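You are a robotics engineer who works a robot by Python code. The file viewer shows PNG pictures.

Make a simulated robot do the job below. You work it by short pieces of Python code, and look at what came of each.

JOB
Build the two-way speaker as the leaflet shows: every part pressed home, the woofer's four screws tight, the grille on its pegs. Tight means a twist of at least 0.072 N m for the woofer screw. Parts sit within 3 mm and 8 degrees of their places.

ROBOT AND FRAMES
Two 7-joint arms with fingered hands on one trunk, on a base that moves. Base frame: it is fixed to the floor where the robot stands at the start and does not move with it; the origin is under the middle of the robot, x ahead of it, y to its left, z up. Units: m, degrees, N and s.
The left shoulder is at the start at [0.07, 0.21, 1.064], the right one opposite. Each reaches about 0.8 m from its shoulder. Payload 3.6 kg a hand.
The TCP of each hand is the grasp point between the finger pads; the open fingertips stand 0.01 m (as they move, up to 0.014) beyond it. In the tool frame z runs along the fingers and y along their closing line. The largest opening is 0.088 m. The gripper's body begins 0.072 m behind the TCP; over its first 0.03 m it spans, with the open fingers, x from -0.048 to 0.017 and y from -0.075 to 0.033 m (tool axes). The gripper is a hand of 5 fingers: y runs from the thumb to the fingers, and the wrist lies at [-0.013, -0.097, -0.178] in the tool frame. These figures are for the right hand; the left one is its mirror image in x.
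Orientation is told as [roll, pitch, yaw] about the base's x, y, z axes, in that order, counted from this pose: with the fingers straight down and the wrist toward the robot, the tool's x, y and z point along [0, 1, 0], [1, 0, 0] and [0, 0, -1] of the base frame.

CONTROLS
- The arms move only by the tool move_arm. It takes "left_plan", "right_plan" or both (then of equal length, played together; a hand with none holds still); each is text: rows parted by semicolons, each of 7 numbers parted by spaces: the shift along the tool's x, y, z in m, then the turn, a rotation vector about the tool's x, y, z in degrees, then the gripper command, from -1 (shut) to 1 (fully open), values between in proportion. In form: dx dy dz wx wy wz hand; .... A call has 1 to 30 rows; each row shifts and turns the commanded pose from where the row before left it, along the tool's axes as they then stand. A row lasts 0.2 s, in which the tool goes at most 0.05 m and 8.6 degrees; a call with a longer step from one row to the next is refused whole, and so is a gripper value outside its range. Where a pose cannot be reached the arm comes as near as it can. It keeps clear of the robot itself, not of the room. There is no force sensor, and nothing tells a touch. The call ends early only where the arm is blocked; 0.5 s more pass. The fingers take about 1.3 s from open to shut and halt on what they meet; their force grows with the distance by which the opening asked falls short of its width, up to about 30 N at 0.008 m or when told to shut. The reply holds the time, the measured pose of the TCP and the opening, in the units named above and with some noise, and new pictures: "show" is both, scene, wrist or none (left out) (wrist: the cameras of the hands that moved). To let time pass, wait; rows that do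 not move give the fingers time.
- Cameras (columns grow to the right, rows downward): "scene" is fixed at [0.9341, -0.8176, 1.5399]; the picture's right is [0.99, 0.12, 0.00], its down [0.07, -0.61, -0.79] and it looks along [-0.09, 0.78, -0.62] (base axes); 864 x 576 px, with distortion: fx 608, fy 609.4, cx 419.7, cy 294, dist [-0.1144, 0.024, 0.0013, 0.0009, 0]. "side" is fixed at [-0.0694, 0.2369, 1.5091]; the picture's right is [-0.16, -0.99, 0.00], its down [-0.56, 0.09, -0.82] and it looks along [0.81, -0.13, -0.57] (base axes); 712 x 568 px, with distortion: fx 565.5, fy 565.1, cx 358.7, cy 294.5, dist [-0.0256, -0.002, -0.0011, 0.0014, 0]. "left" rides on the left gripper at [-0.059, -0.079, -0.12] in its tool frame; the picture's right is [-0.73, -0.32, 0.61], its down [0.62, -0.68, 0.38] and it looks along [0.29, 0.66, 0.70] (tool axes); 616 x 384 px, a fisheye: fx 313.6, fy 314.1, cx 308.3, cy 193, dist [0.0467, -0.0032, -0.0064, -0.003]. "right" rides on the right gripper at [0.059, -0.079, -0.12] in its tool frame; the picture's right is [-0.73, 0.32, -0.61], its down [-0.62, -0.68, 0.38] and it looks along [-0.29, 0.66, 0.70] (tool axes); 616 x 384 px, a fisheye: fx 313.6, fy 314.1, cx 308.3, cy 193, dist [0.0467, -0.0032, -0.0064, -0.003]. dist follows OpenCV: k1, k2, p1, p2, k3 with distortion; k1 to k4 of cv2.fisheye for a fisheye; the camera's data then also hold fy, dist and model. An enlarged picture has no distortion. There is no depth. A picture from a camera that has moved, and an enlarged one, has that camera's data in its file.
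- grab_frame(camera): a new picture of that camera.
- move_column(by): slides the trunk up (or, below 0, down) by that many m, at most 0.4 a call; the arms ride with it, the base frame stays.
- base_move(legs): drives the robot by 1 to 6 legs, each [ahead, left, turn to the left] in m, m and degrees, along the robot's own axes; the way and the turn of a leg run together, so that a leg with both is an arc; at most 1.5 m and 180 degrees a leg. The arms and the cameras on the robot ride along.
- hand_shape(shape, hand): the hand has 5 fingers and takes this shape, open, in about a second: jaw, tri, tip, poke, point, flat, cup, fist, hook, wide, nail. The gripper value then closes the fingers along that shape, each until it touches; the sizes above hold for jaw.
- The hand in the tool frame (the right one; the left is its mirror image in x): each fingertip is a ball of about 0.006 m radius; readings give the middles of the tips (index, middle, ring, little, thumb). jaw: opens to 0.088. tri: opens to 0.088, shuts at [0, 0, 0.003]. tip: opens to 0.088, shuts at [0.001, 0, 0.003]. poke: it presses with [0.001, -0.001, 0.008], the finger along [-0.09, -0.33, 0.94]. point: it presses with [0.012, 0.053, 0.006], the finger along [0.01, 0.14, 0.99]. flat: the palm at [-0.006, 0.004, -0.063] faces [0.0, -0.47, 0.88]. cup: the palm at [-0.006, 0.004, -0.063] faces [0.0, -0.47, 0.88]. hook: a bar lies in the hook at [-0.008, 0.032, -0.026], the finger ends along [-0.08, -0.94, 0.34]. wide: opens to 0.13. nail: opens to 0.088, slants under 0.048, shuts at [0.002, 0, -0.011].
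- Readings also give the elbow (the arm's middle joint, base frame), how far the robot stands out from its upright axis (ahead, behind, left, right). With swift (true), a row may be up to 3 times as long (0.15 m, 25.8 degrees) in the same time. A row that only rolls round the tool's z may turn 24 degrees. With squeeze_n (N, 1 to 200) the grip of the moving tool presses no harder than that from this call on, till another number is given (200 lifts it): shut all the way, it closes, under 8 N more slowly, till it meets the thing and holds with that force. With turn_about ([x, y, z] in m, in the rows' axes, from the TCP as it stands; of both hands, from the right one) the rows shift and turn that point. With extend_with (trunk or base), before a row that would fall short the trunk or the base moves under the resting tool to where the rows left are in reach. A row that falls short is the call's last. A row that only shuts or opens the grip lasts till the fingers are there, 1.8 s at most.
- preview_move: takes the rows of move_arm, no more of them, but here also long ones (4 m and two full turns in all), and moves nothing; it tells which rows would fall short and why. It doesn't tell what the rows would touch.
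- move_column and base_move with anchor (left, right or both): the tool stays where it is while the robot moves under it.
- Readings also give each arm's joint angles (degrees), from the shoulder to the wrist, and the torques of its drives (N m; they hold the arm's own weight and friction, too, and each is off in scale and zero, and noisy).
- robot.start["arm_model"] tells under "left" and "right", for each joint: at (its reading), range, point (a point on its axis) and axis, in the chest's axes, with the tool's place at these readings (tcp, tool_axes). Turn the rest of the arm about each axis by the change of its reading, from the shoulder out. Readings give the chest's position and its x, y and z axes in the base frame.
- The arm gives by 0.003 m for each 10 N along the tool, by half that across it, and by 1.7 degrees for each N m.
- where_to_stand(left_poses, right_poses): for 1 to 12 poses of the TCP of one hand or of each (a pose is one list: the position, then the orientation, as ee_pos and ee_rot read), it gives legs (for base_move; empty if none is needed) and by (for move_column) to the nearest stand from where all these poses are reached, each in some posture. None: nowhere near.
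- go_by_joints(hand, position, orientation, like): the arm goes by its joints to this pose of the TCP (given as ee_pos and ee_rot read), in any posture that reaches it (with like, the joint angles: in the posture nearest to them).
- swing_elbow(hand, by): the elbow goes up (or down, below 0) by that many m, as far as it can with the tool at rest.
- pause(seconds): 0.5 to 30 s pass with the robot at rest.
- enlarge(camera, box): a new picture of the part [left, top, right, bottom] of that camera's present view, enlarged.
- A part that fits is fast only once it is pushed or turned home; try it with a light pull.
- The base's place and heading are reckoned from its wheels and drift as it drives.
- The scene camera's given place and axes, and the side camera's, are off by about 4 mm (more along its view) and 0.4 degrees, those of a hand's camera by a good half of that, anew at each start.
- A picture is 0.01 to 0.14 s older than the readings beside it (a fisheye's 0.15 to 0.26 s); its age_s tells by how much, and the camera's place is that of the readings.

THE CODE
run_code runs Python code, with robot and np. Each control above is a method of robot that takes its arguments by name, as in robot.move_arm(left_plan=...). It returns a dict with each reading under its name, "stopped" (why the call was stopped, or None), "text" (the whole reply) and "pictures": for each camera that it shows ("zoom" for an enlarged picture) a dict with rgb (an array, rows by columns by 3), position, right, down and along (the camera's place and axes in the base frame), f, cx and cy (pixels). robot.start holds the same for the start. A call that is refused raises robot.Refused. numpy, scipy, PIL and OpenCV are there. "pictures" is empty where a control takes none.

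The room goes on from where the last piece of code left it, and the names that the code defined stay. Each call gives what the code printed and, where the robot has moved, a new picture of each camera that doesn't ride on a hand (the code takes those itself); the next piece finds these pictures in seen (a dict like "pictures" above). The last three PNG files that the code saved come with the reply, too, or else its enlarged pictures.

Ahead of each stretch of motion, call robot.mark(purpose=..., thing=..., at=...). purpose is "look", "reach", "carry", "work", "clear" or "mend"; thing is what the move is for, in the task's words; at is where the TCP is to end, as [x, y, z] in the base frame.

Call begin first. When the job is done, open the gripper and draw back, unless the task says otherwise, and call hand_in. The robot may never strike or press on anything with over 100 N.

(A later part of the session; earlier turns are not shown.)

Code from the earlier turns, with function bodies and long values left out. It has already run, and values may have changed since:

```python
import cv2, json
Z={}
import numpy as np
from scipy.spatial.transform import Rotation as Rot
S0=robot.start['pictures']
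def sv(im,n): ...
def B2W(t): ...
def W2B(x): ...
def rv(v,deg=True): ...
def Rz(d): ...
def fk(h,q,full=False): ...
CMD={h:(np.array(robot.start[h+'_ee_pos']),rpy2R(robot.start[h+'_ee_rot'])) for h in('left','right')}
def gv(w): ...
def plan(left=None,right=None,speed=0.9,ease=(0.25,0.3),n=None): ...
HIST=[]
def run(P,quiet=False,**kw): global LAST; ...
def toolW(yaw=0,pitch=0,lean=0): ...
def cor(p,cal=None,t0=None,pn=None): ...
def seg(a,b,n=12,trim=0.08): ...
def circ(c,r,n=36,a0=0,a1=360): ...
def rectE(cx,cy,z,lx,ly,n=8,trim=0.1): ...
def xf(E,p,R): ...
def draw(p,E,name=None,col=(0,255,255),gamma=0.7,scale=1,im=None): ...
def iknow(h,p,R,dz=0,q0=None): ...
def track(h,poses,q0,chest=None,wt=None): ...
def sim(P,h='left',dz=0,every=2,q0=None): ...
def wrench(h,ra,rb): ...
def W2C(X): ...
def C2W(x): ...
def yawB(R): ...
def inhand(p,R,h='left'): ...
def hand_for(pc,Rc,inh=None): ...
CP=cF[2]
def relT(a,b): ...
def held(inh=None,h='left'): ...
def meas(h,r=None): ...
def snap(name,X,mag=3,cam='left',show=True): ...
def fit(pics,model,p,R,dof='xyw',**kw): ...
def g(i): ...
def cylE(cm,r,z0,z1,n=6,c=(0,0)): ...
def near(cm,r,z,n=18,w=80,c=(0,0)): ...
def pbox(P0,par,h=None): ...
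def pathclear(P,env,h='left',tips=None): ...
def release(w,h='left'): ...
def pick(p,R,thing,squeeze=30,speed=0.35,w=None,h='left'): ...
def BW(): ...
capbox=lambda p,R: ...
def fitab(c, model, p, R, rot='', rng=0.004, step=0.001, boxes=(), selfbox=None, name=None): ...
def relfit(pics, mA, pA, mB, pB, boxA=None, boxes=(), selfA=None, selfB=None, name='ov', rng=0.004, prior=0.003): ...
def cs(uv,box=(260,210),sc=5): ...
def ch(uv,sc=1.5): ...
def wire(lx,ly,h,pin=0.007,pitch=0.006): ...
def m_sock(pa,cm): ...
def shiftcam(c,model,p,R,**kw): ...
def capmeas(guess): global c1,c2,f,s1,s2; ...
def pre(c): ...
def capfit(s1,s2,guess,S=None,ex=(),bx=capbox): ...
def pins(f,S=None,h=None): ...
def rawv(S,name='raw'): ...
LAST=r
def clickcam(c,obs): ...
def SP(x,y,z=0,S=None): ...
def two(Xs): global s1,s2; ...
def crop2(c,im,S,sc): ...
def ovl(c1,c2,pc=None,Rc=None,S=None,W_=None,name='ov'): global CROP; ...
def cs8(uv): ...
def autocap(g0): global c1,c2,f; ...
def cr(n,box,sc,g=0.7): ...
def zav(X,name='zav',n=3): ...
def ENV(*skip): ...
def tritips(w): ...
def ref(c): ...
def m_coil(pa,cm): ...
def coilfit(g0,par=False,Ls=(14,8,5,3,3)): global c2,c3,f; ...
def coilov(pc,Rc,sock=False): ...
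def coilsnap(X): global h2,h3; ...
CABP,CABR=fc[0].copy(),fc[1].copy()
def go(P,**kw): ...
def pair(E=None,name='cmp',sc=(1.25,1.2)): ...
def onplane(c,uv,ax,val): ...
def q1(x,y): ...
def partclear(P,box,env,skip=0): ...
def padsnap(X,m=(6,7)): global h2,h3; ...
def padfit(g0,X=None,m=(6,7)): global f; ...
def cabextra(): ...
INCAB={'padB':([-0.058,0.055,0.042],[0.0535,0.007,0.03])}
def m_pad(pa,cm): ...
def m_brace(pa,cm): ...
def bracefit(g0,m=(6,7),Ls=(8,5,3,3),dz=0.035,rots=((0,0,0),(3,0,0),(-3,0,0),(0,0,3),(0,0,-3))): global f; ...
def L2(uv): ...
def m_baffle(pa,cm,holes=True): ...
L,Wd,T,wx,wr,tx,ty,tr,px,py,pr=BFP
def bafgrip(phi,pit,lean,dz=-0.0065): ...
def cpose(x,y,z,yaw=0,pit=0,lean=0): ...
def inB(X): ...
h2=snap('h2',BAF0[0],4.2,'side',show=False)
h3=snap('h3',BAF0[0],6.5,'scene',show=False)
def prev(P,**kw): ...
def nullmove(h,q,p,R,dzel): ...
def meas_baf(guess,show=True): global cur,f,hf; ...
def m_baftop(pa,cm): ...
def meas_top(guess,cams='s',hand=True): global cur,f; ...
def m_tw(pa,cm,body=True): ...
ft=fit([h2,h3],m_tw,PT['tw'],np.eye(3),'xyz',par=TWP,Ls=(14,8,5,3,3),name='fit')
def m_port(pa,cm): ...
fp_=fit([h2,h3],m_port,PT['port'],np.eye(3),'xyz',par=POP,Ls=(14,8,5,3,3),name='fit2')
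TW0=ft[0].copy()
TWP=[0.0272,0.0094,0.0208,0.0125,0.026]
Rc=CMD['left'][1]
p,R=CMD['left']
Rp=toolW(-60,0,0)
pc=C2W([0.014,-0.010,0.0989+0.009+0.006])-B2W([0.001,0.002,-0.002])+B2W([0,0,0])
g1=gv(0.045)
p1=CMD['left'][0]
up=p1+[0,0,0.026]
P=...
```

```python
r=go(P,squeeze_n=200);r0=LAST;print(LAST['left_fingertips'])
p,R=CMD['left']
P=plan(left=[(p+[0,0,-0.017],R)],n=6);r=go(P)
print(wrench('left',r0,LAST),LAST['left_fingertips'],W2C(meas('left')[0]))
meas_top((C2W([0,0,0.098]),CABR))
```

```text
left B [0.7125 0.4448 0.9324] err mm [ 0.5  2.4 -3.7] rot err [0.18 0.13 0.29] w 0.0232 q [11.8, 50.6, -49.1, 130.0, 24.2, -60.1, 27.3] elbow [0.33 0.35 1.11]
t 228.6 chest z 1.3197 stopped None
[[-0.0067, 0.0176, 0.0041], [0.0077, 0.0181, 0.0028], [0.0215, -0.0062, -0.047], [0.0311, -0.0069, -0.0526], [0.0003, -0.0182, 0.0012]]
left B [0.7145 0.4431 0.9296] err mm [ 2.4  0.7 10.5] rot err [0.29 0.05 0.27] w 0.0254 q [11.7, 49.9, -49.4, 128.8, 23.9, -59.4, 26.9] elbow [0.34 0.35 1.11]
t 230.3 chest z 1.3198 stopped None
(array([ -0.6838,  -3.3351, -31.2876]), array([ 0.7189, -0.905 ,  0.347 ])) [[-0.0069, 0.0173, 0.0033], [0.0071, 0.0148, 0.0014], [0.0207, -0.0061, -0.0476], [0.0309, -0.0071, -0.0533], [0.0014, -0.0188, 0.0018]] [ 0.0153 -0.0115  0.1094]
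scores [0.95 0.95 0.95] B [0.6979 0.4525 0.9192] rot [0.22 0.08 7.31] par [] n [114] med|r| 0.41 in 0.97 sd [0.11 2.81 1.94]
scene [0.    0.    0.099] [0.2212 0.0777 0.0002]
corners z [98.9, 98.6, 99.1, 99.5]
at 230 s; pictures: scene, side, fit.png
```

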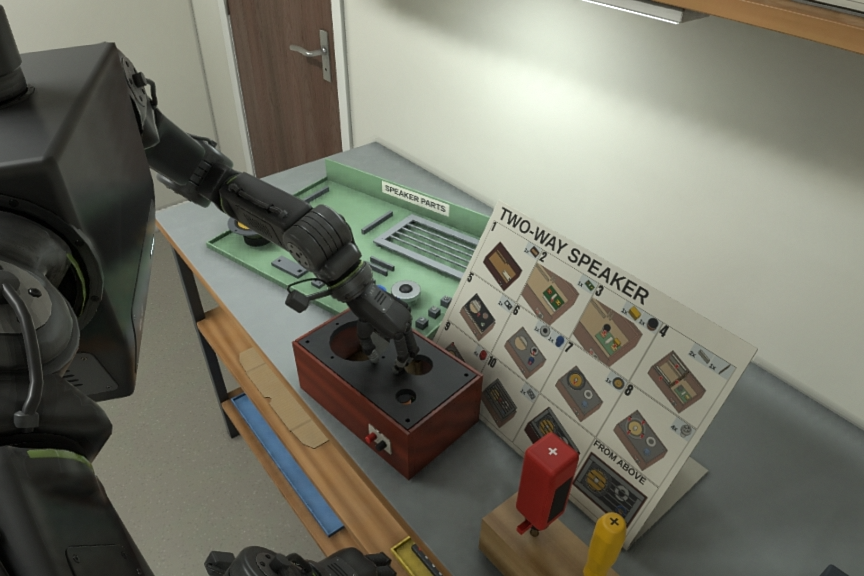

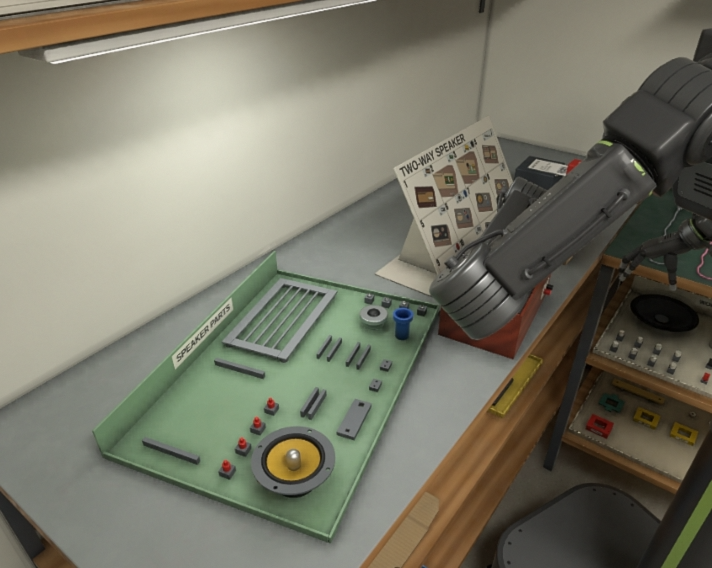

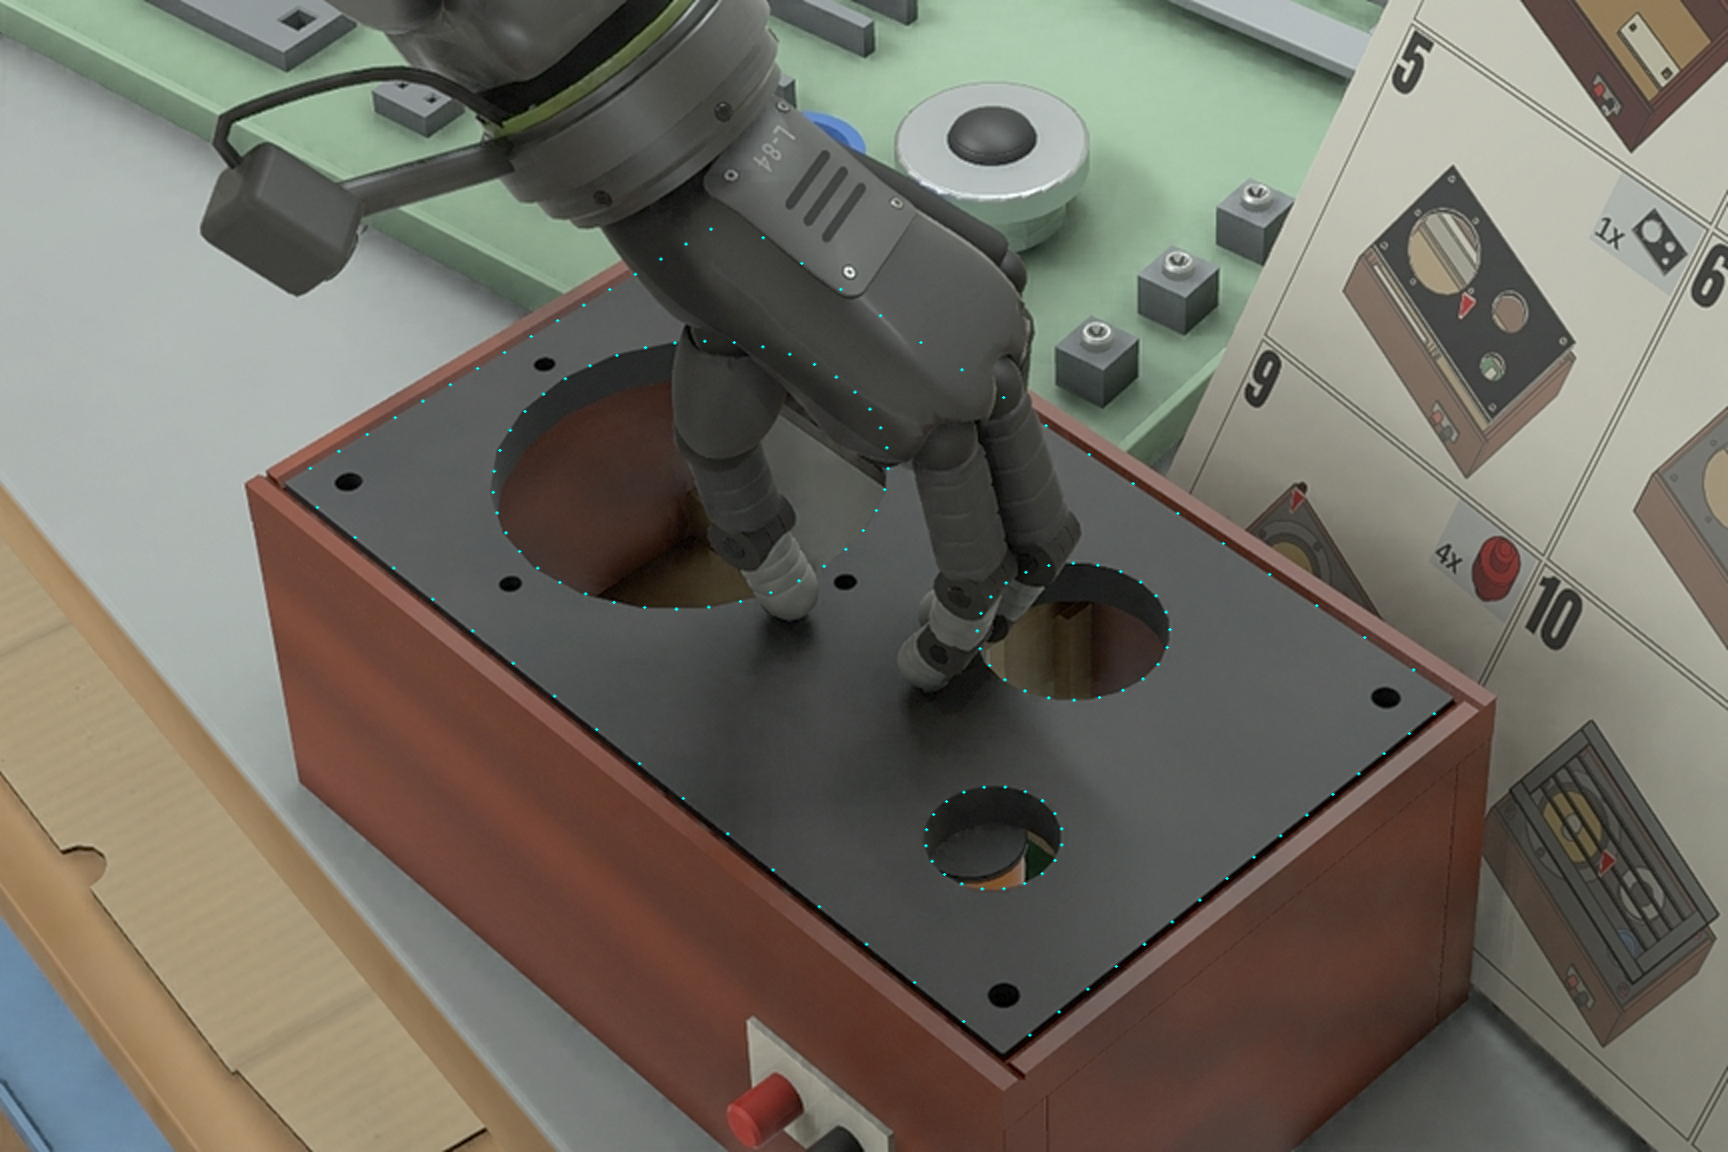

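```python
print([(k,v.get('cam'),v['rgb'].shape) for k,v in Z.items()])
print(CP)
import glob,os
print(sorted(glob.glob('*.png'),key=os.path.getmtime)[-40:])
```

```text
pegs_side', 'side', (571, 712, 3)), ('s_pegs_left', 'left', (616, 616, 3)), ('s_baf1_scene', 'scene', (576, 864, 3)), ('s_baf1_side', 'side', (571, 712, 3)), ('s_baf1_left', 'left', (616, 616, 3)), ('s_baf2_scene', 'scene', (576, 864, 3)), ('s_baf2_side', 'side', (571, 712, 3)), ('s_baf2_left', 'left', (616, 616, 3)), ('s_gr1_scene', 'scene', (576, 864, 3)), ('s_gr1_side', 'side', (571, 712, 3)), ('s_gr1_left', 'left', (616, 616, 3)), ('s_gr2_scene', 'scene', (576, 864, 3)), ('s_gr2_side', 'side', (571, 712, 3)), ('s_gr2_left', 'left', (616, 616, 3)), ('S0scene', 'scene', (576, 864, 3)), ('S0right', 'right', (384, 616, 3)), ('S0left', 'left', (384, 616, 3)), ('S0side', 'side', (568, 712, 3)), ('leaf0', 'scene', (576, 864, 3)), ('leaf1', 'scene', (576, 864, 3)), ('leaf2', 'scene', (576, 864, 3)), ('leaf3', 'scene', (576, 864, 3)), ('e1', 'side', (571, 712, 3)), ('e2', 'side', (571, 712, 3)), ('e3', 'right', (616, 616, 3)), ('f1', 'right', (384, 616, 3)), ('f2', 'left', (384, 616, 3)), ('t_woofer_side', 'side', (571, 712, 3)), ('t_woofer_scene', 'scene', (576, 864, 3)), ('t_woofer_left', 'left', (616, 616, 3)), ('t_woofer_right', 'right', (616, 616, 3)), ('t_board_side', 'side', (571, 712, 3)), ('t_board_scene', 'scene', (576, 864, 3)), ('t_board_left', 'left', (616, 616, 3)), ('t_board_right', 'right', (616, 616, 3)), ('t_coilcap_side', 'side', (571, 712, 3)), ('t_coilcap_scene', 'scene', (576, 864, 3)), ('t_coilcap_left', 'left', (616, 616, 3)), ('t_coilcap_right', 'right', (616, 616, 3)), ('t_port_side', 'side', (571, 712, 3)), ('t_port_scene', 'scene', (576, 864, 3)), ('t_port_left', 'left', (616, 616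, 3)), ('t_port_right', 'right', (616, 616, 3)), ('t_screws_side', 'side', (571, 712, 3)), ('t_screws_scene', 'scene', (576, 864, 3)), ('t_screws_left', 'left', (616, 616, 3)), ('t_screws_right', 'right', (616, 616, 3)), ('t_pads_side', 'side', (571, 712, 3)), ('t_pads_scene', 'scene', (576, 864, 3)), ('t_pads_left', 'left', (616, 616, 3)), ('t_pads_right', 'right', (616, 616, 3)), ('t_brace_side', 'side', (571, 712, 3)), ('t_brace_scene', 'scene', (576, 864, 3)), ('t_brace_left', 'left', (616, 616, 3)), ('t_brace_right', 'right', (616, 616, 3)), ('t_pegs_side', 'side', (571, 712, 3)), ('t_pegs_scene', 'scene', (576, 864, 3)), ('t_pegs_left', 'left', (616, 616, 3)), ('t_pegs_right', 'right', (616, 616, 3)), ('t_baf1_side', 'side', (571, 712, 3)), ('t_baf1_scene', 'scene', (576, 864, 3)), ('t_baf1_left', 'left', (616, 616, 3)), ('t_baf1_right', 'right', (616, 616, 3)), ('t_baf2_side', 'side', (571, 712, 3)), ('t_baf2_scene', 'scene', (576, 864, 3)), ('t_baf2_left', 'left', (616, 616, 3)), ('t_baf2_right', 'right', (616, 616, 3)), ('t_gr1_side', 'side', (571, 712, 3)), ('t_gr1_scene', 'scene', (576, 864, 3)), ('t_gr1_left', 'left', (616, 616, 3)), ('t_gr1_right', 'right', (616, 616, 3)), ('t_gr2_side', 'side', (571, 712, 3)), ('t_gr2_scene', 'scene', (576, 864, 3)), ('t_gr2_left', 'left', (616, 616, 3)), ('t_gr2_right', 'right', (616, 616, 3)), ('t_baf_side', 'side', (571, 712, 3)), ('t_gr_side', 'side', (571, 712, 3)), ('t_hand_scene', 'scene', (576, 864, 3)), ('t_hand_side', 'side', (571, 712, 3)), ('g1', 'left', (384, 616, 3)), ('g2', 'right', (384, 616, 3)), ('g_cab', 'left', (616, 616, 3)), ('g_scr', 'left', (616, 616, 3)), ('g_drv', 'right', (616, 616, 3)), ('h1_full', 'left', (384, 616, 3)), ('h1', 'left', (616, 616, 3)), ('h2', 'side', (571, 712, 3)), ('h3', 'scene',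 (576, 864, 3)), ('i1_full', 'left', (384, 616, 3)), ('i1', 'left', (616, 616, 3)), ('i2', 'side', (571, 712, 3)), ('i3', 'scene', (576, 864, 3)), ('j1_full', 'left', (384, 616, 3)), ('j1', 'left', (616, 616, 3)), ('k1_full', 'left', (384, 616, 3)), ('k1', 'scene', (576, 864, 3)), ('k2', 'scene', (576, 864, 3)), ('l1_full', 'left', (384, 616, 3)), ('l1', 'left', (616, 616, 3)), ('l2', 'side', (571, 712, 3)), ('m1_full', 'left', (384, 616, 3)), ('m1', 'left', (616, 616, 3)), ('m2', 'side', (571, 712, 3)), ('n1_full', 'left', (384, 616, 3)), ('n1', 'left', (616, 616, 3)), ('n2', 'side', (571, 712, 3)), ('n3_full', 'left', (384, 616, 3)), ('n3', 'left', (616, 616, 3)), ('o1_full', 'left', (384, 616, 3)), ('o1', 'left', (616, 616, 3)), ('o2', 'side', (571, 712, 3)), ('p1_full', 'left', (384, 616, 3)), ('p1', 'left', (616, 616, 3)), ('p2', 'side', (571, 712, 3)), ('q1_full', 'left', (384, 616, 3)), ('q1', 'left', (616, 616, 3)), ('q2', 'side', (571, 712, 3)), ('r1_full', 'left', (384, 616, 3)), ('r1', 'left', (616, 616, 3)), ('r2', 'side', (571, 712, 3)), ('s1_full', 'left', (384, 616, 3)), ('s1', 'left', (616, 616, 3)), ('s2_full', 'left', (384, 616, 3)), ('s2', 'left', (616, 616, 3)), ('s3', 'side', (571, 712, 3)), ('t1_full', 'left', (384, 616, 3)), ('t1', 'left', (616, 616, 3)), ('t2', 'side', (571, 712, 3)), ('u1_full', 'left', (384, 616, 3)), ('u1', 'left', (616, 616, 3)), ('u2', 'side', (571, 712, 3)), ('v1', 'side', (571, 712, 3)), ('v2_full', 'left', (384, 616, 3)), ('v2', 'left', (616, 616, 3)), ('w1', 'scene', (576, 864, 3)), ('w2_full', 'left', (384, 616, 3)), ('w2', 'left', (616, 616, 3)), ('w3_full', 'right', (384, 616, 3)), ('w3', 'right', (616, 616, 3)), ('w4', 'scene', (576, 864, 3)), ('w5_full', 'left', (384, 616, 3)), ('w5', 'left', (616, 616, 3)), ('x1', 'scene',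 (576, 864, 3)), ('x2_full', 'left', (384, 616, 3)), ('x2', 'left', (616, 616, 3)), ('y1_full', 'left', (384, 616, 3)), ('y1', 'left', (616, 616, 3)), ('y2', 'side', (571, 712, 3)), ('y3', 'scene', (576, 864, 3)), ('z1_full', 'left', (384, 616, 3)), ('z1', 'scene', (576, 864, 3)), ('z3', 'scene', (576, 864, 3)), ('a11_full', 'left', (384, 616, 3)), ('a11', 'left', (616, 616, 3)), ('a12', 'side', (571, 712, 3)), ('a13', 'scene', (576, 864, 3)), ('b11_full', 'left', (384, 616, 3)), ('b11', 'left', (616, 616, 3)), ('b12', 'side', (571, 712, 3)), ('c11_full', 'left', (384, 616, 3)), ('c11', 'left', (616, 616, 3)), ('c12', 'side', (571, 712, 3)), ('c13', 'scene', (576, 864, 3)), ('d10', 'side', (571, 712, 3)), ('d11', 'side', (571, 712, 3)), ('d12', 'side', (571, 712, 3)), ('e11', 'side', (571, 712, 3)), ('e12', 'scene', (576, 864, 3)), ('f11', 'scene', (576, 864, 3)), ('f12', 'left', (616, 616, 3)), ('f12_full', 'left', (384, 616, 3)), ('g11', 'side', (571, 712, 3)), ('g12', 'scene', (576, 864, 3)), ('g13a', 'side', (571, 712, 3)), ('g13b', 'scene', (576, 864, 3)), ('g14a', 'side', (571, 712, 3)), ('g14b', 'scene', (576, 864, 3)), ('h11', 'side', (571, 712, 3)), ('h12', 'scene', (576, 864, 3)), ('h13', 'side', (571, 712, 3)), ('h14', 'scene', (576, 864, 3)), ('i11', 'left', (616, 616, 3)), ('i11_full', 'left', (384, 616, 3)), ('i12', 'side', (571, 712, 3)), ('i13', 'scene', (576, 864, 3)), ('j11', 'left', (616, 616, 3)), ('j11_full', 'left', (384, 616, 3)), ('j12', 'side', (571, 712, 3)), ('j13', 'scene', (576, 864, 3)), ('k11', 'left', (616, 616, 3)), ('k11_full', 'left', (384, 616, 3)), ('k12', 'side', (571, 712, 3)), ('k13', 'scene', (576, 864, 3)), ('l11', 'left', (616, 616, 3)), ('l11_full', 'left', (384, 616, 3)), ('l12', 'side', (571, 712, 3)), ('m11', 'left', (616, 616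, 3)), ('m11_full', 'left', (384, 616, 3)), ('m12', 'side', (571, 712, 3)), ('a1_full', 'left', (384, 616, 3)), ('z2', 'side', (571, 712, 3)), ('z4', 'side', (571, 712, 3)), ('z5', 'side', (571, 712, 3)), ('zav', 'side', (571, 712, 3)), ('zold', 'side', (571, 712, 3)), ('zc', 'side', (571, 712, 3)), ('zs', 'scene', (576, 864, 3)), ('o3', 'scene', (576, 864, 3)), ('k3', 'side', (571, 712, 3)), ('h3z', 'scene', (576, 864, 3))]
[0.2501 0.1501 0.0993 0.0644 0.0769 0.028  0.0193 0.1118 0.0622 0.0128]
['a13.png', 'b11.png', 'b12.png', 'c11.png', 'c12.png', 'c13_b.png', 'd11.png', 'd12_b.png', 'leaf3.png', 'ov1.png', 'ov3.png', 'i11.png', 'j11.png', 'k11.png', 'l11.png', 'ov2.png', 'm12_b.png', 'a3_b.png', 'a2_b.png', 'o1.png', 'o2.png', 'r2.png', 'a1_b.png', 'r1.png', 'z2_b.png', 'z1_b.png', 'coilv.png', 'y2_b.png', 'sock.png', 'k1_b.png', 'k2_b.png', 'k3_b.png', 'b2.png', 'b3.png', 'ov.png', 'both.png', 'hc.png', 'cmp.png', 'fit2.png', 'fit.png']
at 230 s; pictures: none, as the robot has not moved
```

```python
ims=[]
for k in ['k3','h3z','o3','m12']:
    c=Z[k];ims.append(c['rgb'][:571,:480] if 0 else cv2.resize(c['rgb'],(480,360)))
sv(np.hstack(ims),'ov.png')
```

```text
at 230 s; pictures: ov.png
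```

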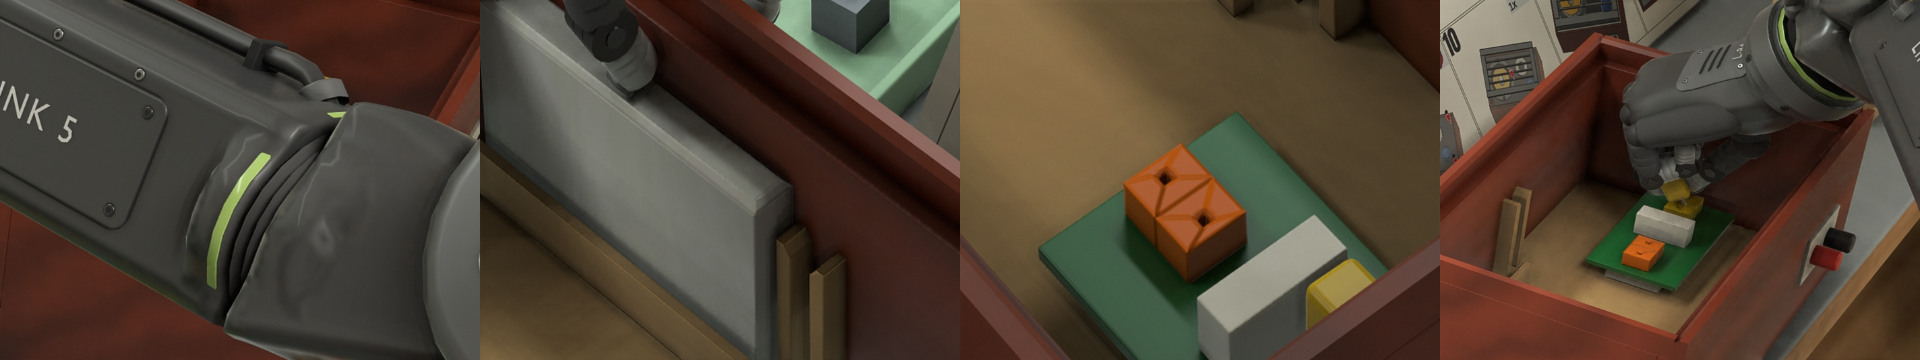

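```python
c=cor(Z['h3z'])
E=np.vstack([seg((-0.08,y,z),(0.06,y,z),30,0) for y,z in((0.075,0.0993),(0.063,0.087),(0.069,0.087))])
im=np.clip((c['rgb']/255.)**0.6*255,0,255).astype(np.uint8);cc=dict(c,rgb=im)
sv(draw(cc,xf(E,CABP,CABR),scale=2),'ov.png')
```

```text
at 230 s; pictures: ov.png
```

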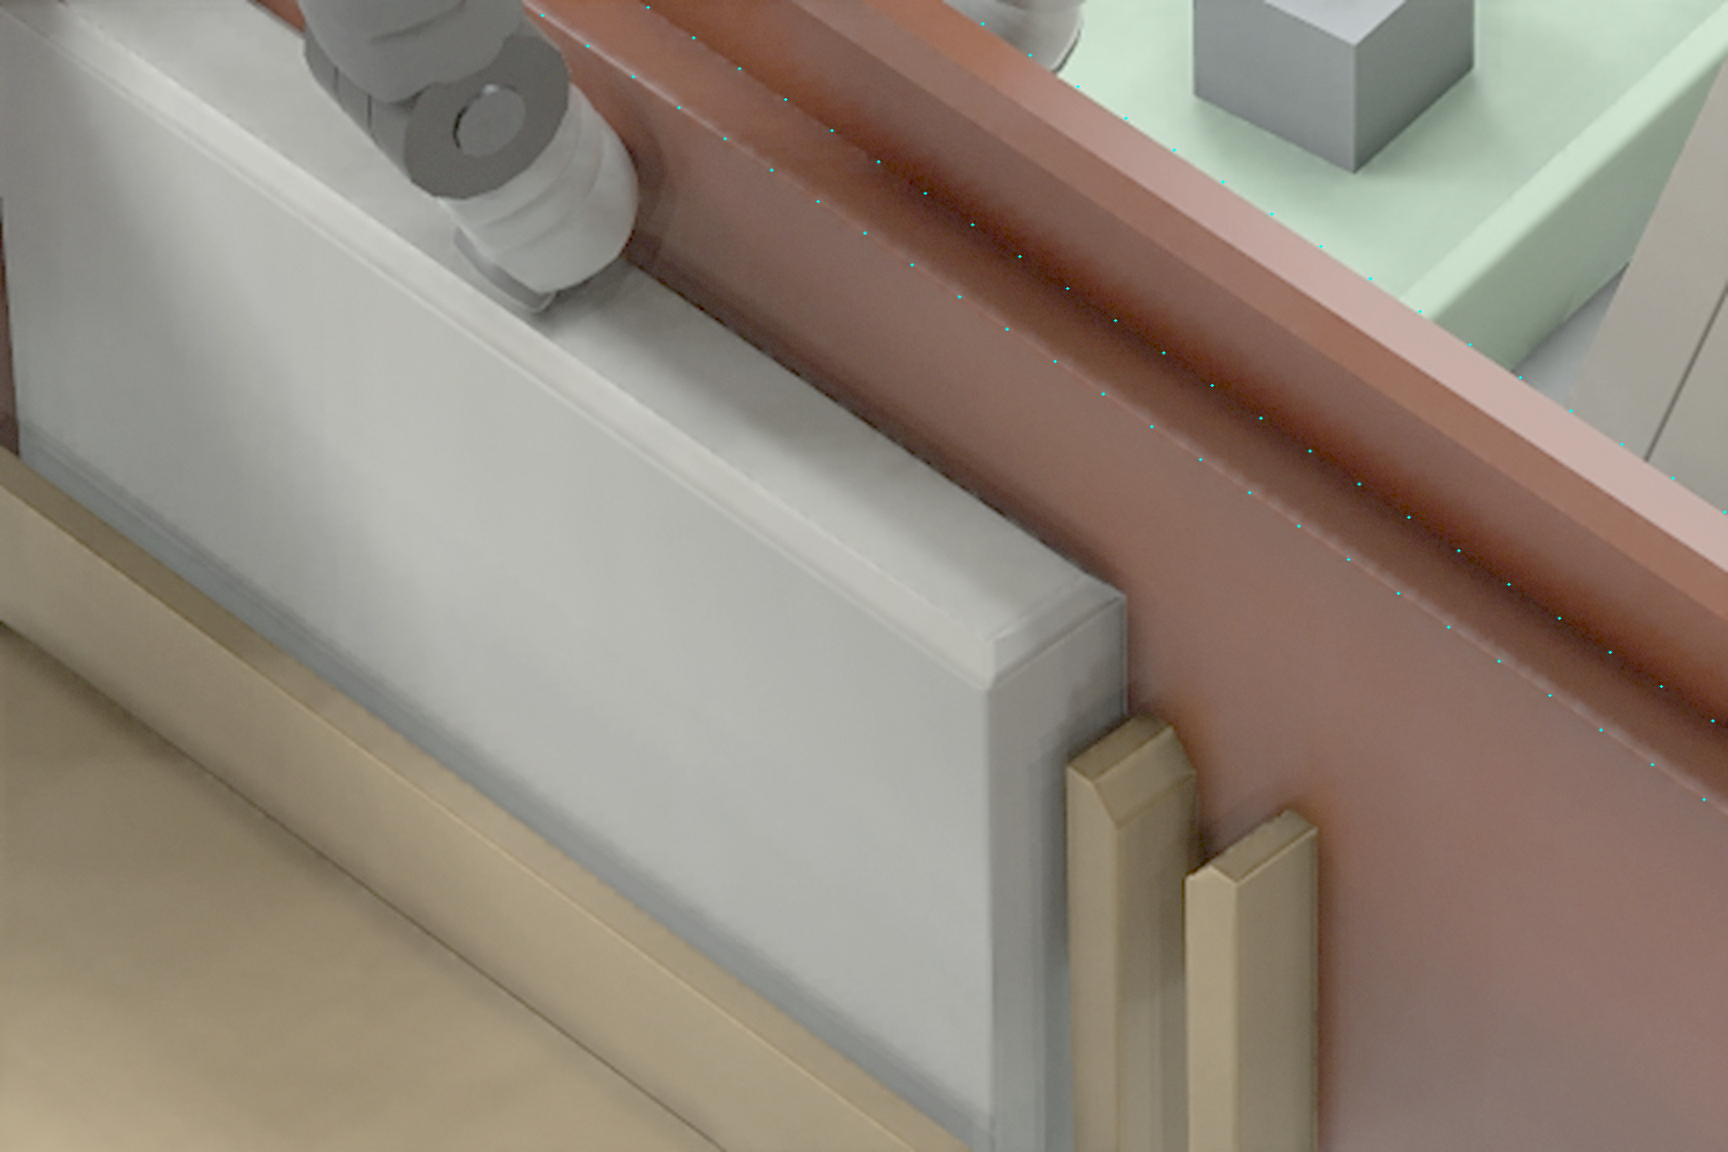

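```python
BZ=0.099
INCAB['baffle']=((0,0,0.093),(0.1185,0.0685,0.006))
OFF=B2W([0.0007,0.002,-0.0022])
Rg=toolW(-55,0,0)
pg=TW0+[0,0,0.0003]+Rg@[0,0.0008,0]-OFF
p,R=CMD['left']
go_=gv(0.070)
P=plan(left=[(p+[0,0,0.03],R),(B2W([0.62,0.53,0.965]),Rg,gv(0.05)),(pg+B2W([0.006,-0.004,0.055]),Rg,go_),(pg+[0,0,0.018],Rg,go_),(pg,Rg,go_)],speed=0.7)
sim(P,every=3)
print(pathclear({'left':P['left'][2:]},ENV('tw','baffle'),tips=tritips) if 0 else '')
sv_=CMD['left'];CMD['left']=P['left'][2][:2];print(pathclear({'left':P['left'][3:]},ENV('tw'),tips=tritips));CMD['left']=sv_
robot.mark(purpose='reach',thing='tweeter',at=[float(x) for x in pg])
```

```text
0 [ 12.  50. -49. 128.  25. -58.  26.] elbow [0.335 0.346 1.116] wrist [0.622 0.405 1.104] err 0.0
3 [ 13.  61. -43. 130.  36. -55.  26.] elbow [0.302 0.358 1.162] wrist [0.582 0.44  1.14 ] err 0.2
6 [ 14.  72. -41. 119.  53. -41.  14.] elbow [0.271 0.359 1.218] wrist [0.512 0.505 1.14 ] err 0.0
9 [ 16.  73. -43. 100.  78. -32. -15.] elbow [0.272 0.362 1.221] wrist [0.446 0.567 1.105] err 0.2
12 [ 16.  64. -44.  84.  87. -29. -34.] elbow [0.295 0.363 1.179] wrist [0.427 0.582 1.037] err 0.1
13 [ 15.  63. -44.  83.  87. -29. -35.] elbow [0.297 0.363 1.175] wrist [0.427 0.582 1.031] err 0.0

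((20.4, 'index', 'trayfloor'), 10)
at 230 s; pictures: none, as the robot has not moved
```

```python
r=go(P)
padsnap(TW0,(7,8))
pair(None,'cmp')
print(LAST['left_fingertips'],W2B(meas('left')[0]-TW0))
```

```text
left B [0.5126 0.6274 0.8505] err mm [-1.6  0.  -2.3] rot err [-0.23 -0.05  0.21] w 0.0705 q [15.4, 64.2, -45.6, 84.4, 87.1, -27.8, -33.7] elbow [0.29 0.37 1.18]
t 233.6 chest z 1.3204 stopped None
[[-0.0072, 0.0407, 0.0039], [0.007, 0.0408, 0.0027], [0.0213, -0.006, -0.0478], [0.0313, -0.0071, -0.0519], [-0.0009, -0.0417, 0.0023]] [-0.0017 -0.0015  0.0002]
at 234 s; pictures: scene, side, cmp.png
```

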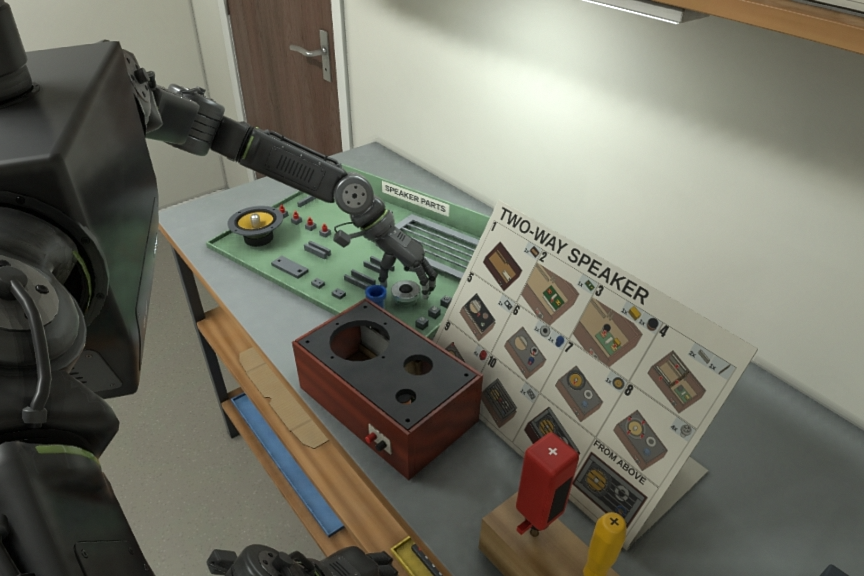

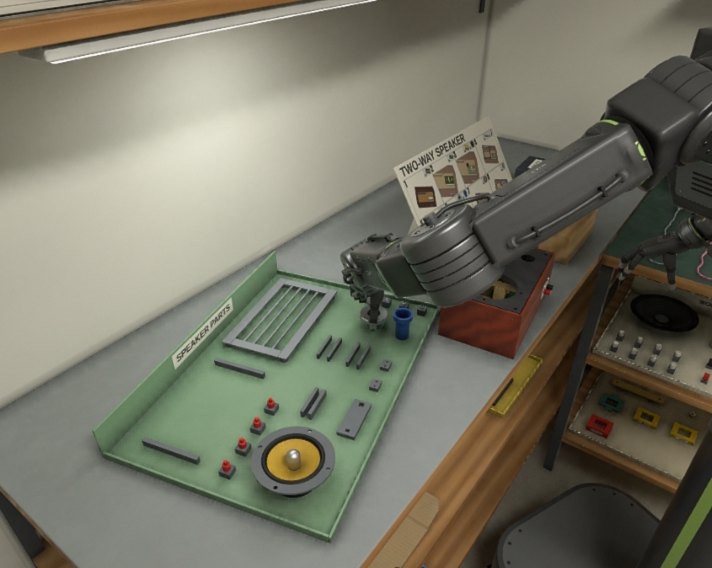

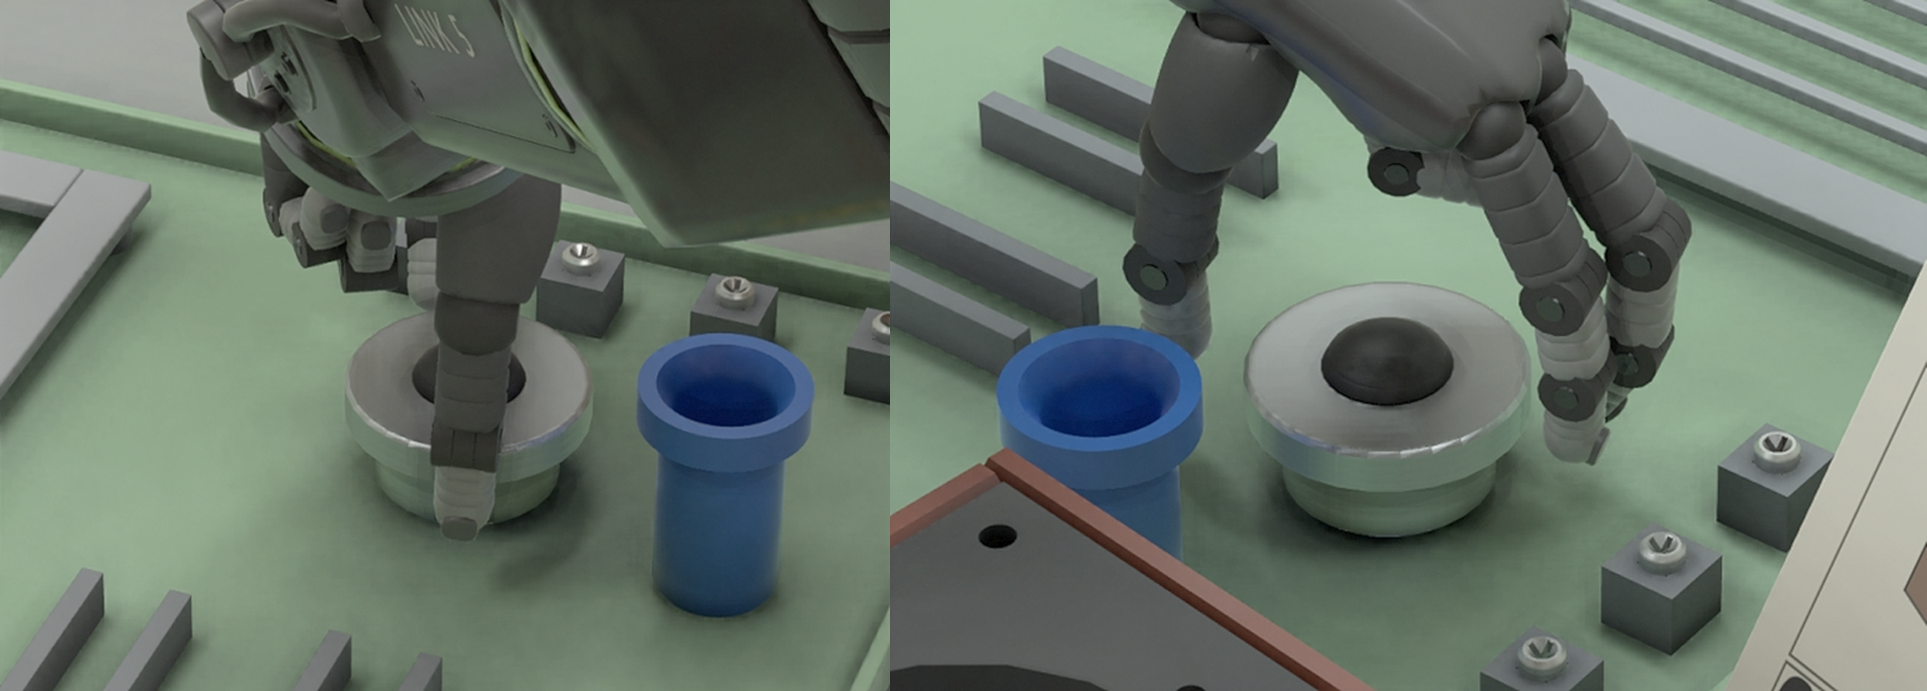

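```python
p,R=CMD['left']
r=run({'left':[(p+B2W([0.0012,0.001,0]),R,-1.0)]+[(p+B2W([0.0012,0.001,0]),R,-1.0)]*3},squeeze_n=8)
print(LAST['left_fingertips'])
padsnap(TW0,(8,9))
def m_tw(pa,cm,body=False):
    rf,tf,rb,rd,hb=pa if len(pa) else TWP
    a=np.degrees(np.arctan2(cm[1],cm[0]))
    E=[circ((0,0,-0.0003),rf-0.0002,22,a+110,a+250),cylE(cm,rf,-tf,-0.001,5),near(cm,rf,-tf,20,70),circ((0,0,0.0),rd,10,a-70,a+70)]
    return np.vstack(E)
f=fit([h2,h3],m_tw,TW0,np.eye(3),'xyzuv',Ls=(10,6,4,3),name='fit')
INH=inhand(*f[:2]);print(INH[0])
```

```text
left B [0.5153 0.6297 0.8526] err mm [-0.2  1.4 -0.2] rot err [-0.16 -0.01  0.17] w 0.0503 q [15.9, 63.8, -45.7, 84.2, 86.4, -28.2, -33.2] elbow [0.29 0.37 1.18]
t 235.7 chest z 1.3204 stopped None
[[-0.0062, 0.0309, 0.004], [0.0075, 0.0317, 0.0035], [0.0196, -0.0054, -0.0509], [0.0297, -0.0073, -0.0567], [-0.0003, -0.0317, 0.0027]]
B [0.5153 0.6294 0.8506] rot [-0.19 -0.06 45.7 ] par [] n [41, 48] med|r| 0.38 in 0.81 sd [0.08 0.08 0.07 2.86 4.4 ]
[-0.0003 -0.0002  0.002 ]
at 236 s; pictures: scene, side, fit.png
```

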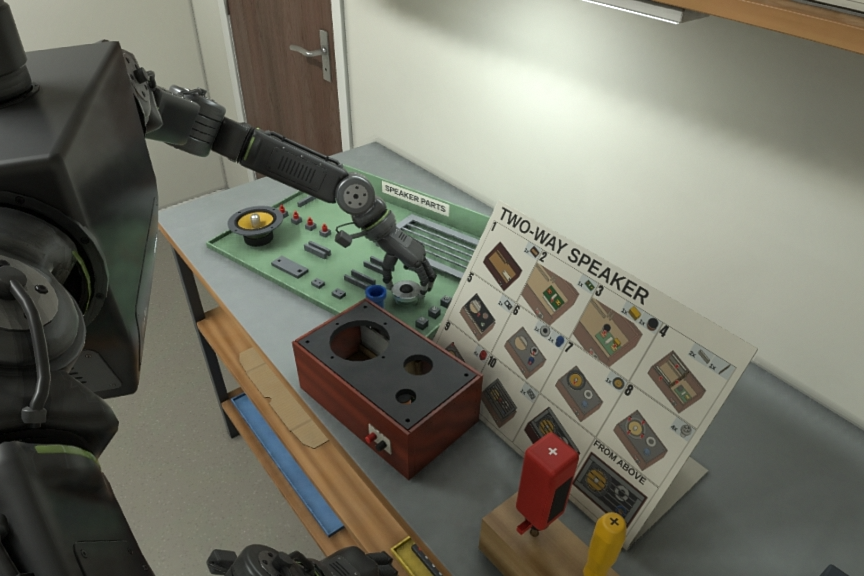

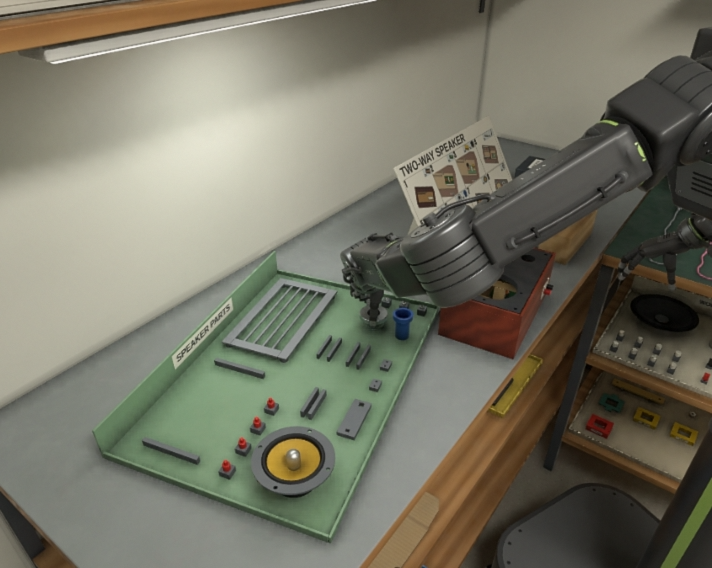

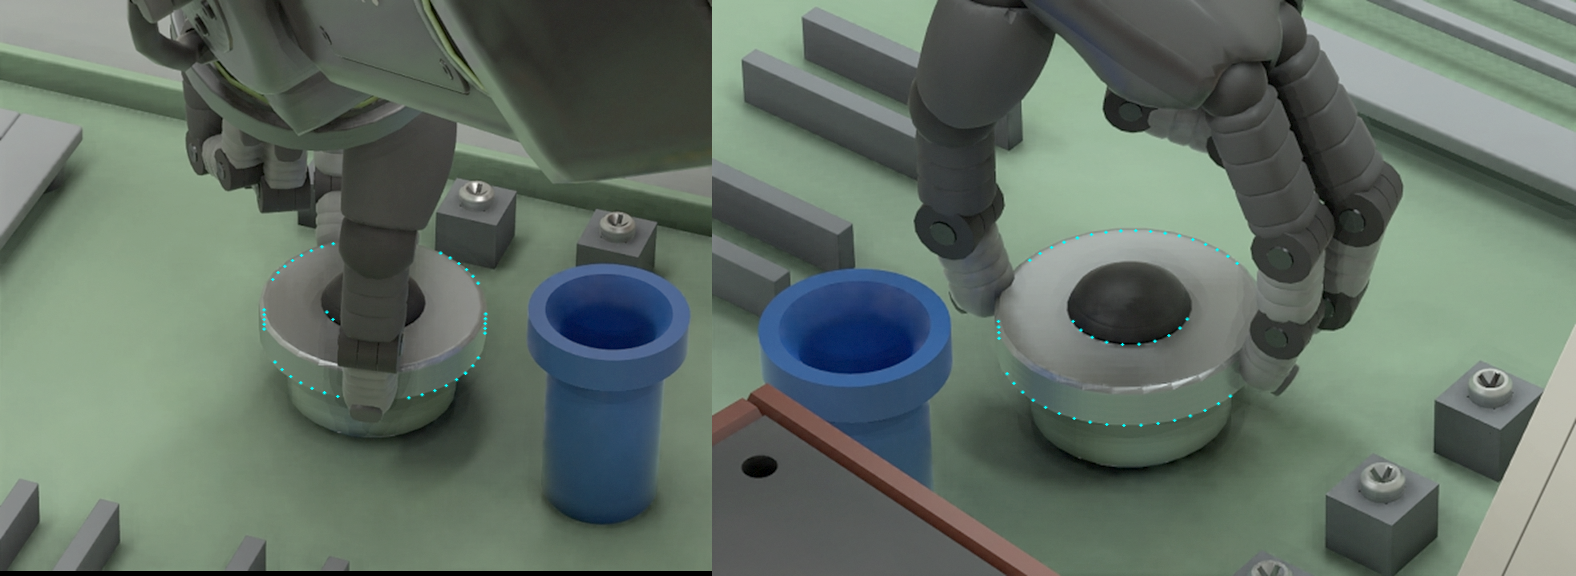

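```python
padsnap(C2W([0,0,0.099]),(5,3.3))
def m_holes(pa,cm):
    wx_,wr_,tx_,ty_,tr_,px_,py_,pr_=pa if len(pa) else HP
    return np.vstack([rectE(0,0,0,0.237,0.137,14,0.05),circ((wx_,0,0),wr_,40),circ((tx_,ty_,0),tr_,30),circ((px_,py_,0),pr_,24)])
HP=[wx,wr,tx,ty,tr,px,py,pr]
fb=fit([h2,h3],m_holes,C2W([0,0,0.099]),CABR,'xyzw',Ls=(4,3,3),name='fit');print(relT(fb,(CABP,CABR))[0])
fb2=fit([h2,h3],m_holes,C2W([0,0,0.099]),CABR,'z',par=HP,Ls=(4,3,3));print(relT(fb2[:2],(CABP,CABR))[0])
fb3=fit([h3],m_holes,C2W([0,0,0.099]),CABR,'xyw',Ls=(4,3,3));print(relT(fb3[:2],(CABP,CABR))[0])
```

```text
B [0.6979 0.4522 0.9195] rot [0.   0.   7.25] par [] n [83, 150] med|r| 0.33 in 0.95 sd [0.07 0.09 0.09 1.06]
[ 0.     -0.0003  0.0993]
B [0.6979 0.4525 0.9195] rot [0.   0.   7.31] par [-0.055   0.0456  0.045   0.0246  0.0213  0.0761 -0.0303  0.0143] n [82, 150] med|r| 0.29 in 0.96 sd [0.08 0.16 0.11 0.15 0.15 0.1  0.18 0.15 0.12]
[0.     0.     0.0992]
B [0.6977 0.4523 0.9192] rot [0.   0.   7.27] par [] n [150] med|r| 0.17 in 0.99 sd [0.07 0.08 1.09]
[-0.0002 -0.0002  0.099 ]
at 236 s; pictures: fit.png
```

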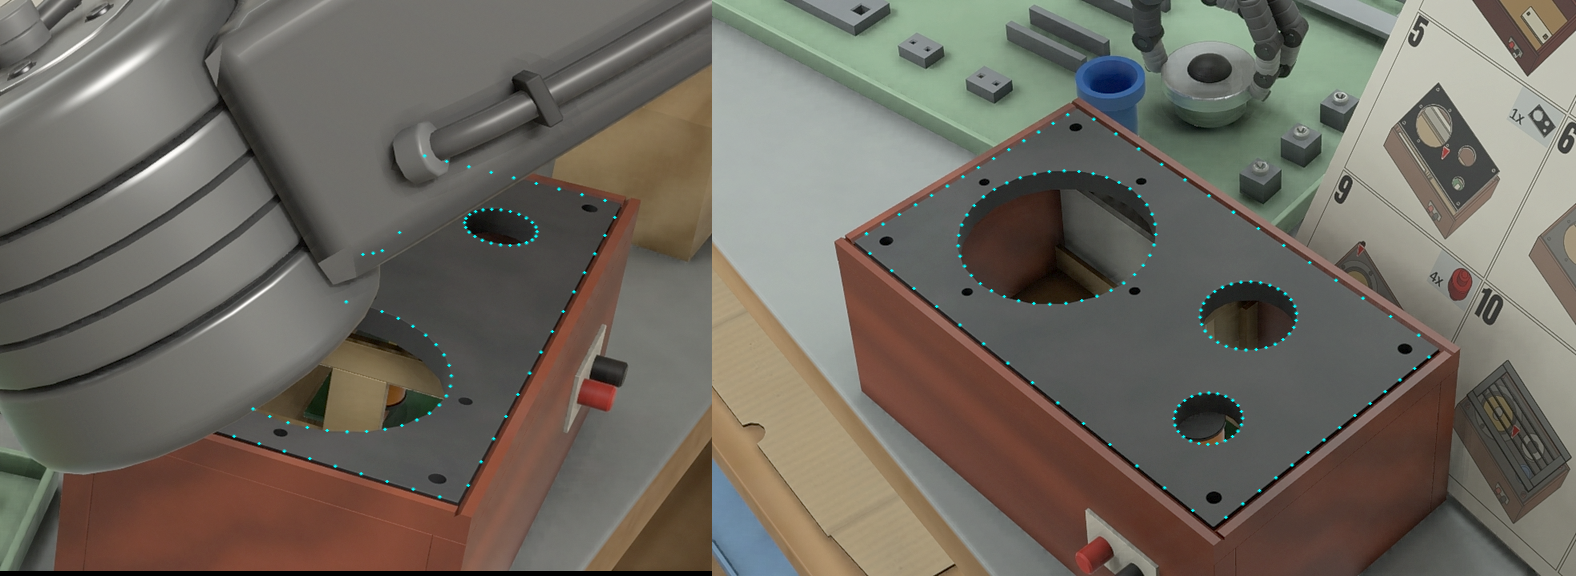

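```python
SIDEP=cor(dict(S0['side'],cam='side'))['position'];SCENEP=cor(dict(S0['scene'],cam='scene'))['position']
def segd(a,b,c,d,n=30):
    A=a+np.outer(np.linspace(0,1,n*3),b-a);Bq=c+np.outer(np.linspace(0,1,n),d-c);return np.sqrt(((A[:,None]-Bq[None])**2).sum(-1)).min()
def los(q,X,h='left',cam=None,chest=None):
    c=np.array(LAST['chest position']) if chest is None else chest;A=np.array(LAST['chest axes']).T
    p,R,pts,axs=fk(h,q,True);W=pts@A.T+c;pw=A@p+c;cam=SIDEP if cam is None else cam
    sh,el,wr_=W[1],W[3],W[5];fl=pw+A@R@[0.013*(1 if h=='left' else -1),-0.04,-0.10]
    return round(1000*min(segd(cam,X,sh,el)-0.055,segd(cam,X,el,el)-0.065,segd(cam,X,el,wr_)-0.045,segd(cam,X,wr_,fl)-0.04))
def carry_plan(pc,yaw,via,speed=0.75,lift=0.03,pitch=0):
    # part stays upright; hand yaw as given
    p,R=CMD['left'];ph,Rh=held();D=Rz(yaw-(yawB(meas('left')[1])-180 if 0 else handyaw()))
    Rc=D@upright(Rh);pe,Re=hand_for(pc,Rc)
    return pe-OFF,Re
def handyaw(R=None):
    R=meas('left')[1] if R is None else R;y=W2B(R[:,1]);return np.degrees(np.arctan2(y[1],y[0]))-90
def upright(R):
    z=R[:,2];w=np.cross(z,[0,0,1]);return rv(w/max(np.linalg.norm(w),1e-9)*np.arcsin(np.linalg.norm(w)),False)@R
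print(handyaw())
TWH=np.array([tx-0.0001,ty-0.0003]);POH=np.array([px,py-0.0003])
p,R=CMD['left']
for yw in(-100,-85,-70,-55,-40,-30):
    pe,Re=carry_plan(C2W([*TWH,0.130]),yw,None)
    P=plan(left=[(p+[0,0,0.035],R),(B2W([0.57,0.58,0.965]),None),(pe+B2W([-0.03,0.012,0.012]),Re),(pe,Re)],speed=0.75)
    o=track('left',P['left'],LAST['left_joint angles']);print(yw,len(o),np.round(o[-1][0]),np.round(W2B(o[-1][1]),2),round(max(x[2] for x in o)*1000,1),los(o[-1][0],C2W([*TWH,0.11])))
```

```text
-54.826604068368596
-100 16 [ 33.  49. -55. 113.  71. -58. -30.] [0.37 0.41 1.14] 0.2 -12
-85 13 [ 29.  50. -54. 118.  57. -56.  -9.] [0.36 0.4  1.14] 0.2 -23
-70 12 [ 24.  49. -52. 122.  41. -59.  12.] [0.36 0.39 1.13] 0.2 -38
-55 12 [ 20.  46. -50. 125.  27. -66.  30.] [0.37 0.38 1.11] 0.2 -48
-40 12 [ 18.  42. -50. 127.  16. -75.  45.] [0.38 0.37 1.09] 0.2 -39
-30 12 [ 23.  42. -57. 127.  11. -81.  59.] [0.39 0.38 1.1 ] 0.2 -53
at 236 s; pictures: none, as the robot has not moved
```

```python
pe,Re=carry_plan(C2W([*TWH,0.130]),-55,None)
P=plan(left=[(p+[0,0,0.035],R),(B2W([0.565,0.585,0.962]),None),(pe+B2W([-0.04,0.016,0.014]),Re),(pe,Re)],speed=0.65)
TWBOX=([0,0,-0.013],[0.027,0.027,0.013])
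print(partclear(P,TWBOX,ENV('tw','trayfloor')),pathclear(P,ENV('tw','trayfloor'),tips=np.array(LAST['left_fingertips'])))
robot.mark(purpose='carry',thing='tweeter',at=[float(x) for x in pe-[0,0,0.021]])
r=go(P)
ph,Rh=held();print(W2C(ph))
padsnap(ph-[0,0,0.012],(8,9))
h1=snap('h1',ph-[0,0,0.012],2.6,'left',show=False)
f=fit([h3],m_tw,ph,Rh,'xyuv',Ls=(10,6,4,3))
cur=relT(f[:2],(CABP,CABR));print(cur[0],cur[1][:,2])
fh=fit([h1],m_tw,ph,Rh,'xyzuv',Ls=(14,10,6,4,3));print(relT(fh[:2],(CABP,CABR))[0])
E=lambda c,f_:np.vstack([xf(m_tw([],(c['position']-f_[0])@f_[1]),*f_[:2]),xf(circ((*TWH,0.099),tr,40),CABP,CABR),xf(circ((*POH,0.099),pr,30),CABP,CABR)])
sv(np.hstack([draw(h1,E(h1,fh),scale=1.2)[:690],draw(h3,E(h3,f),scale=1.2)[:690]]),'cmp.png')
```

```text
[(4.0, 'port', 2), (5.7, 'port', 2)] ((22.1, 'thumb', 'port'), 0)
left B [0.7398 0.4826 0.9521] err mm [ 1.2  1.7 -2.3] rot err [-0.09 -0.12  0.24] w 0.0495 q [19.7, 45.2, -49.3, 125.2, 26.9, -65.7, 29.6] elbow [0.37 0.38 1.11]
t 239.8 chest z 1.319 stopped None
[0.0454 0.0242 0.1299]
B [0.7396 0.4838 0.9501] rot [ 1.31  0.33 45.77] par [] n [47] med|r| 0.34 in 0.87 sd [0.08 0.06 2.83 5.22]
[0.0454 0.0257 0.1299] [ 0.0188 -0.0144  0.9997]
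B [0.7402 0.4823 0.9523] rot [-0.15  0.16 45.77] par [] n [42] med|r| 0.34 in 0.90 sd [ 0.42  0.14  0.66 12.41 10.35]
[0.0458 0.0241 0.1321]
at 240 s; pictures: scene, side, cmp.png
```

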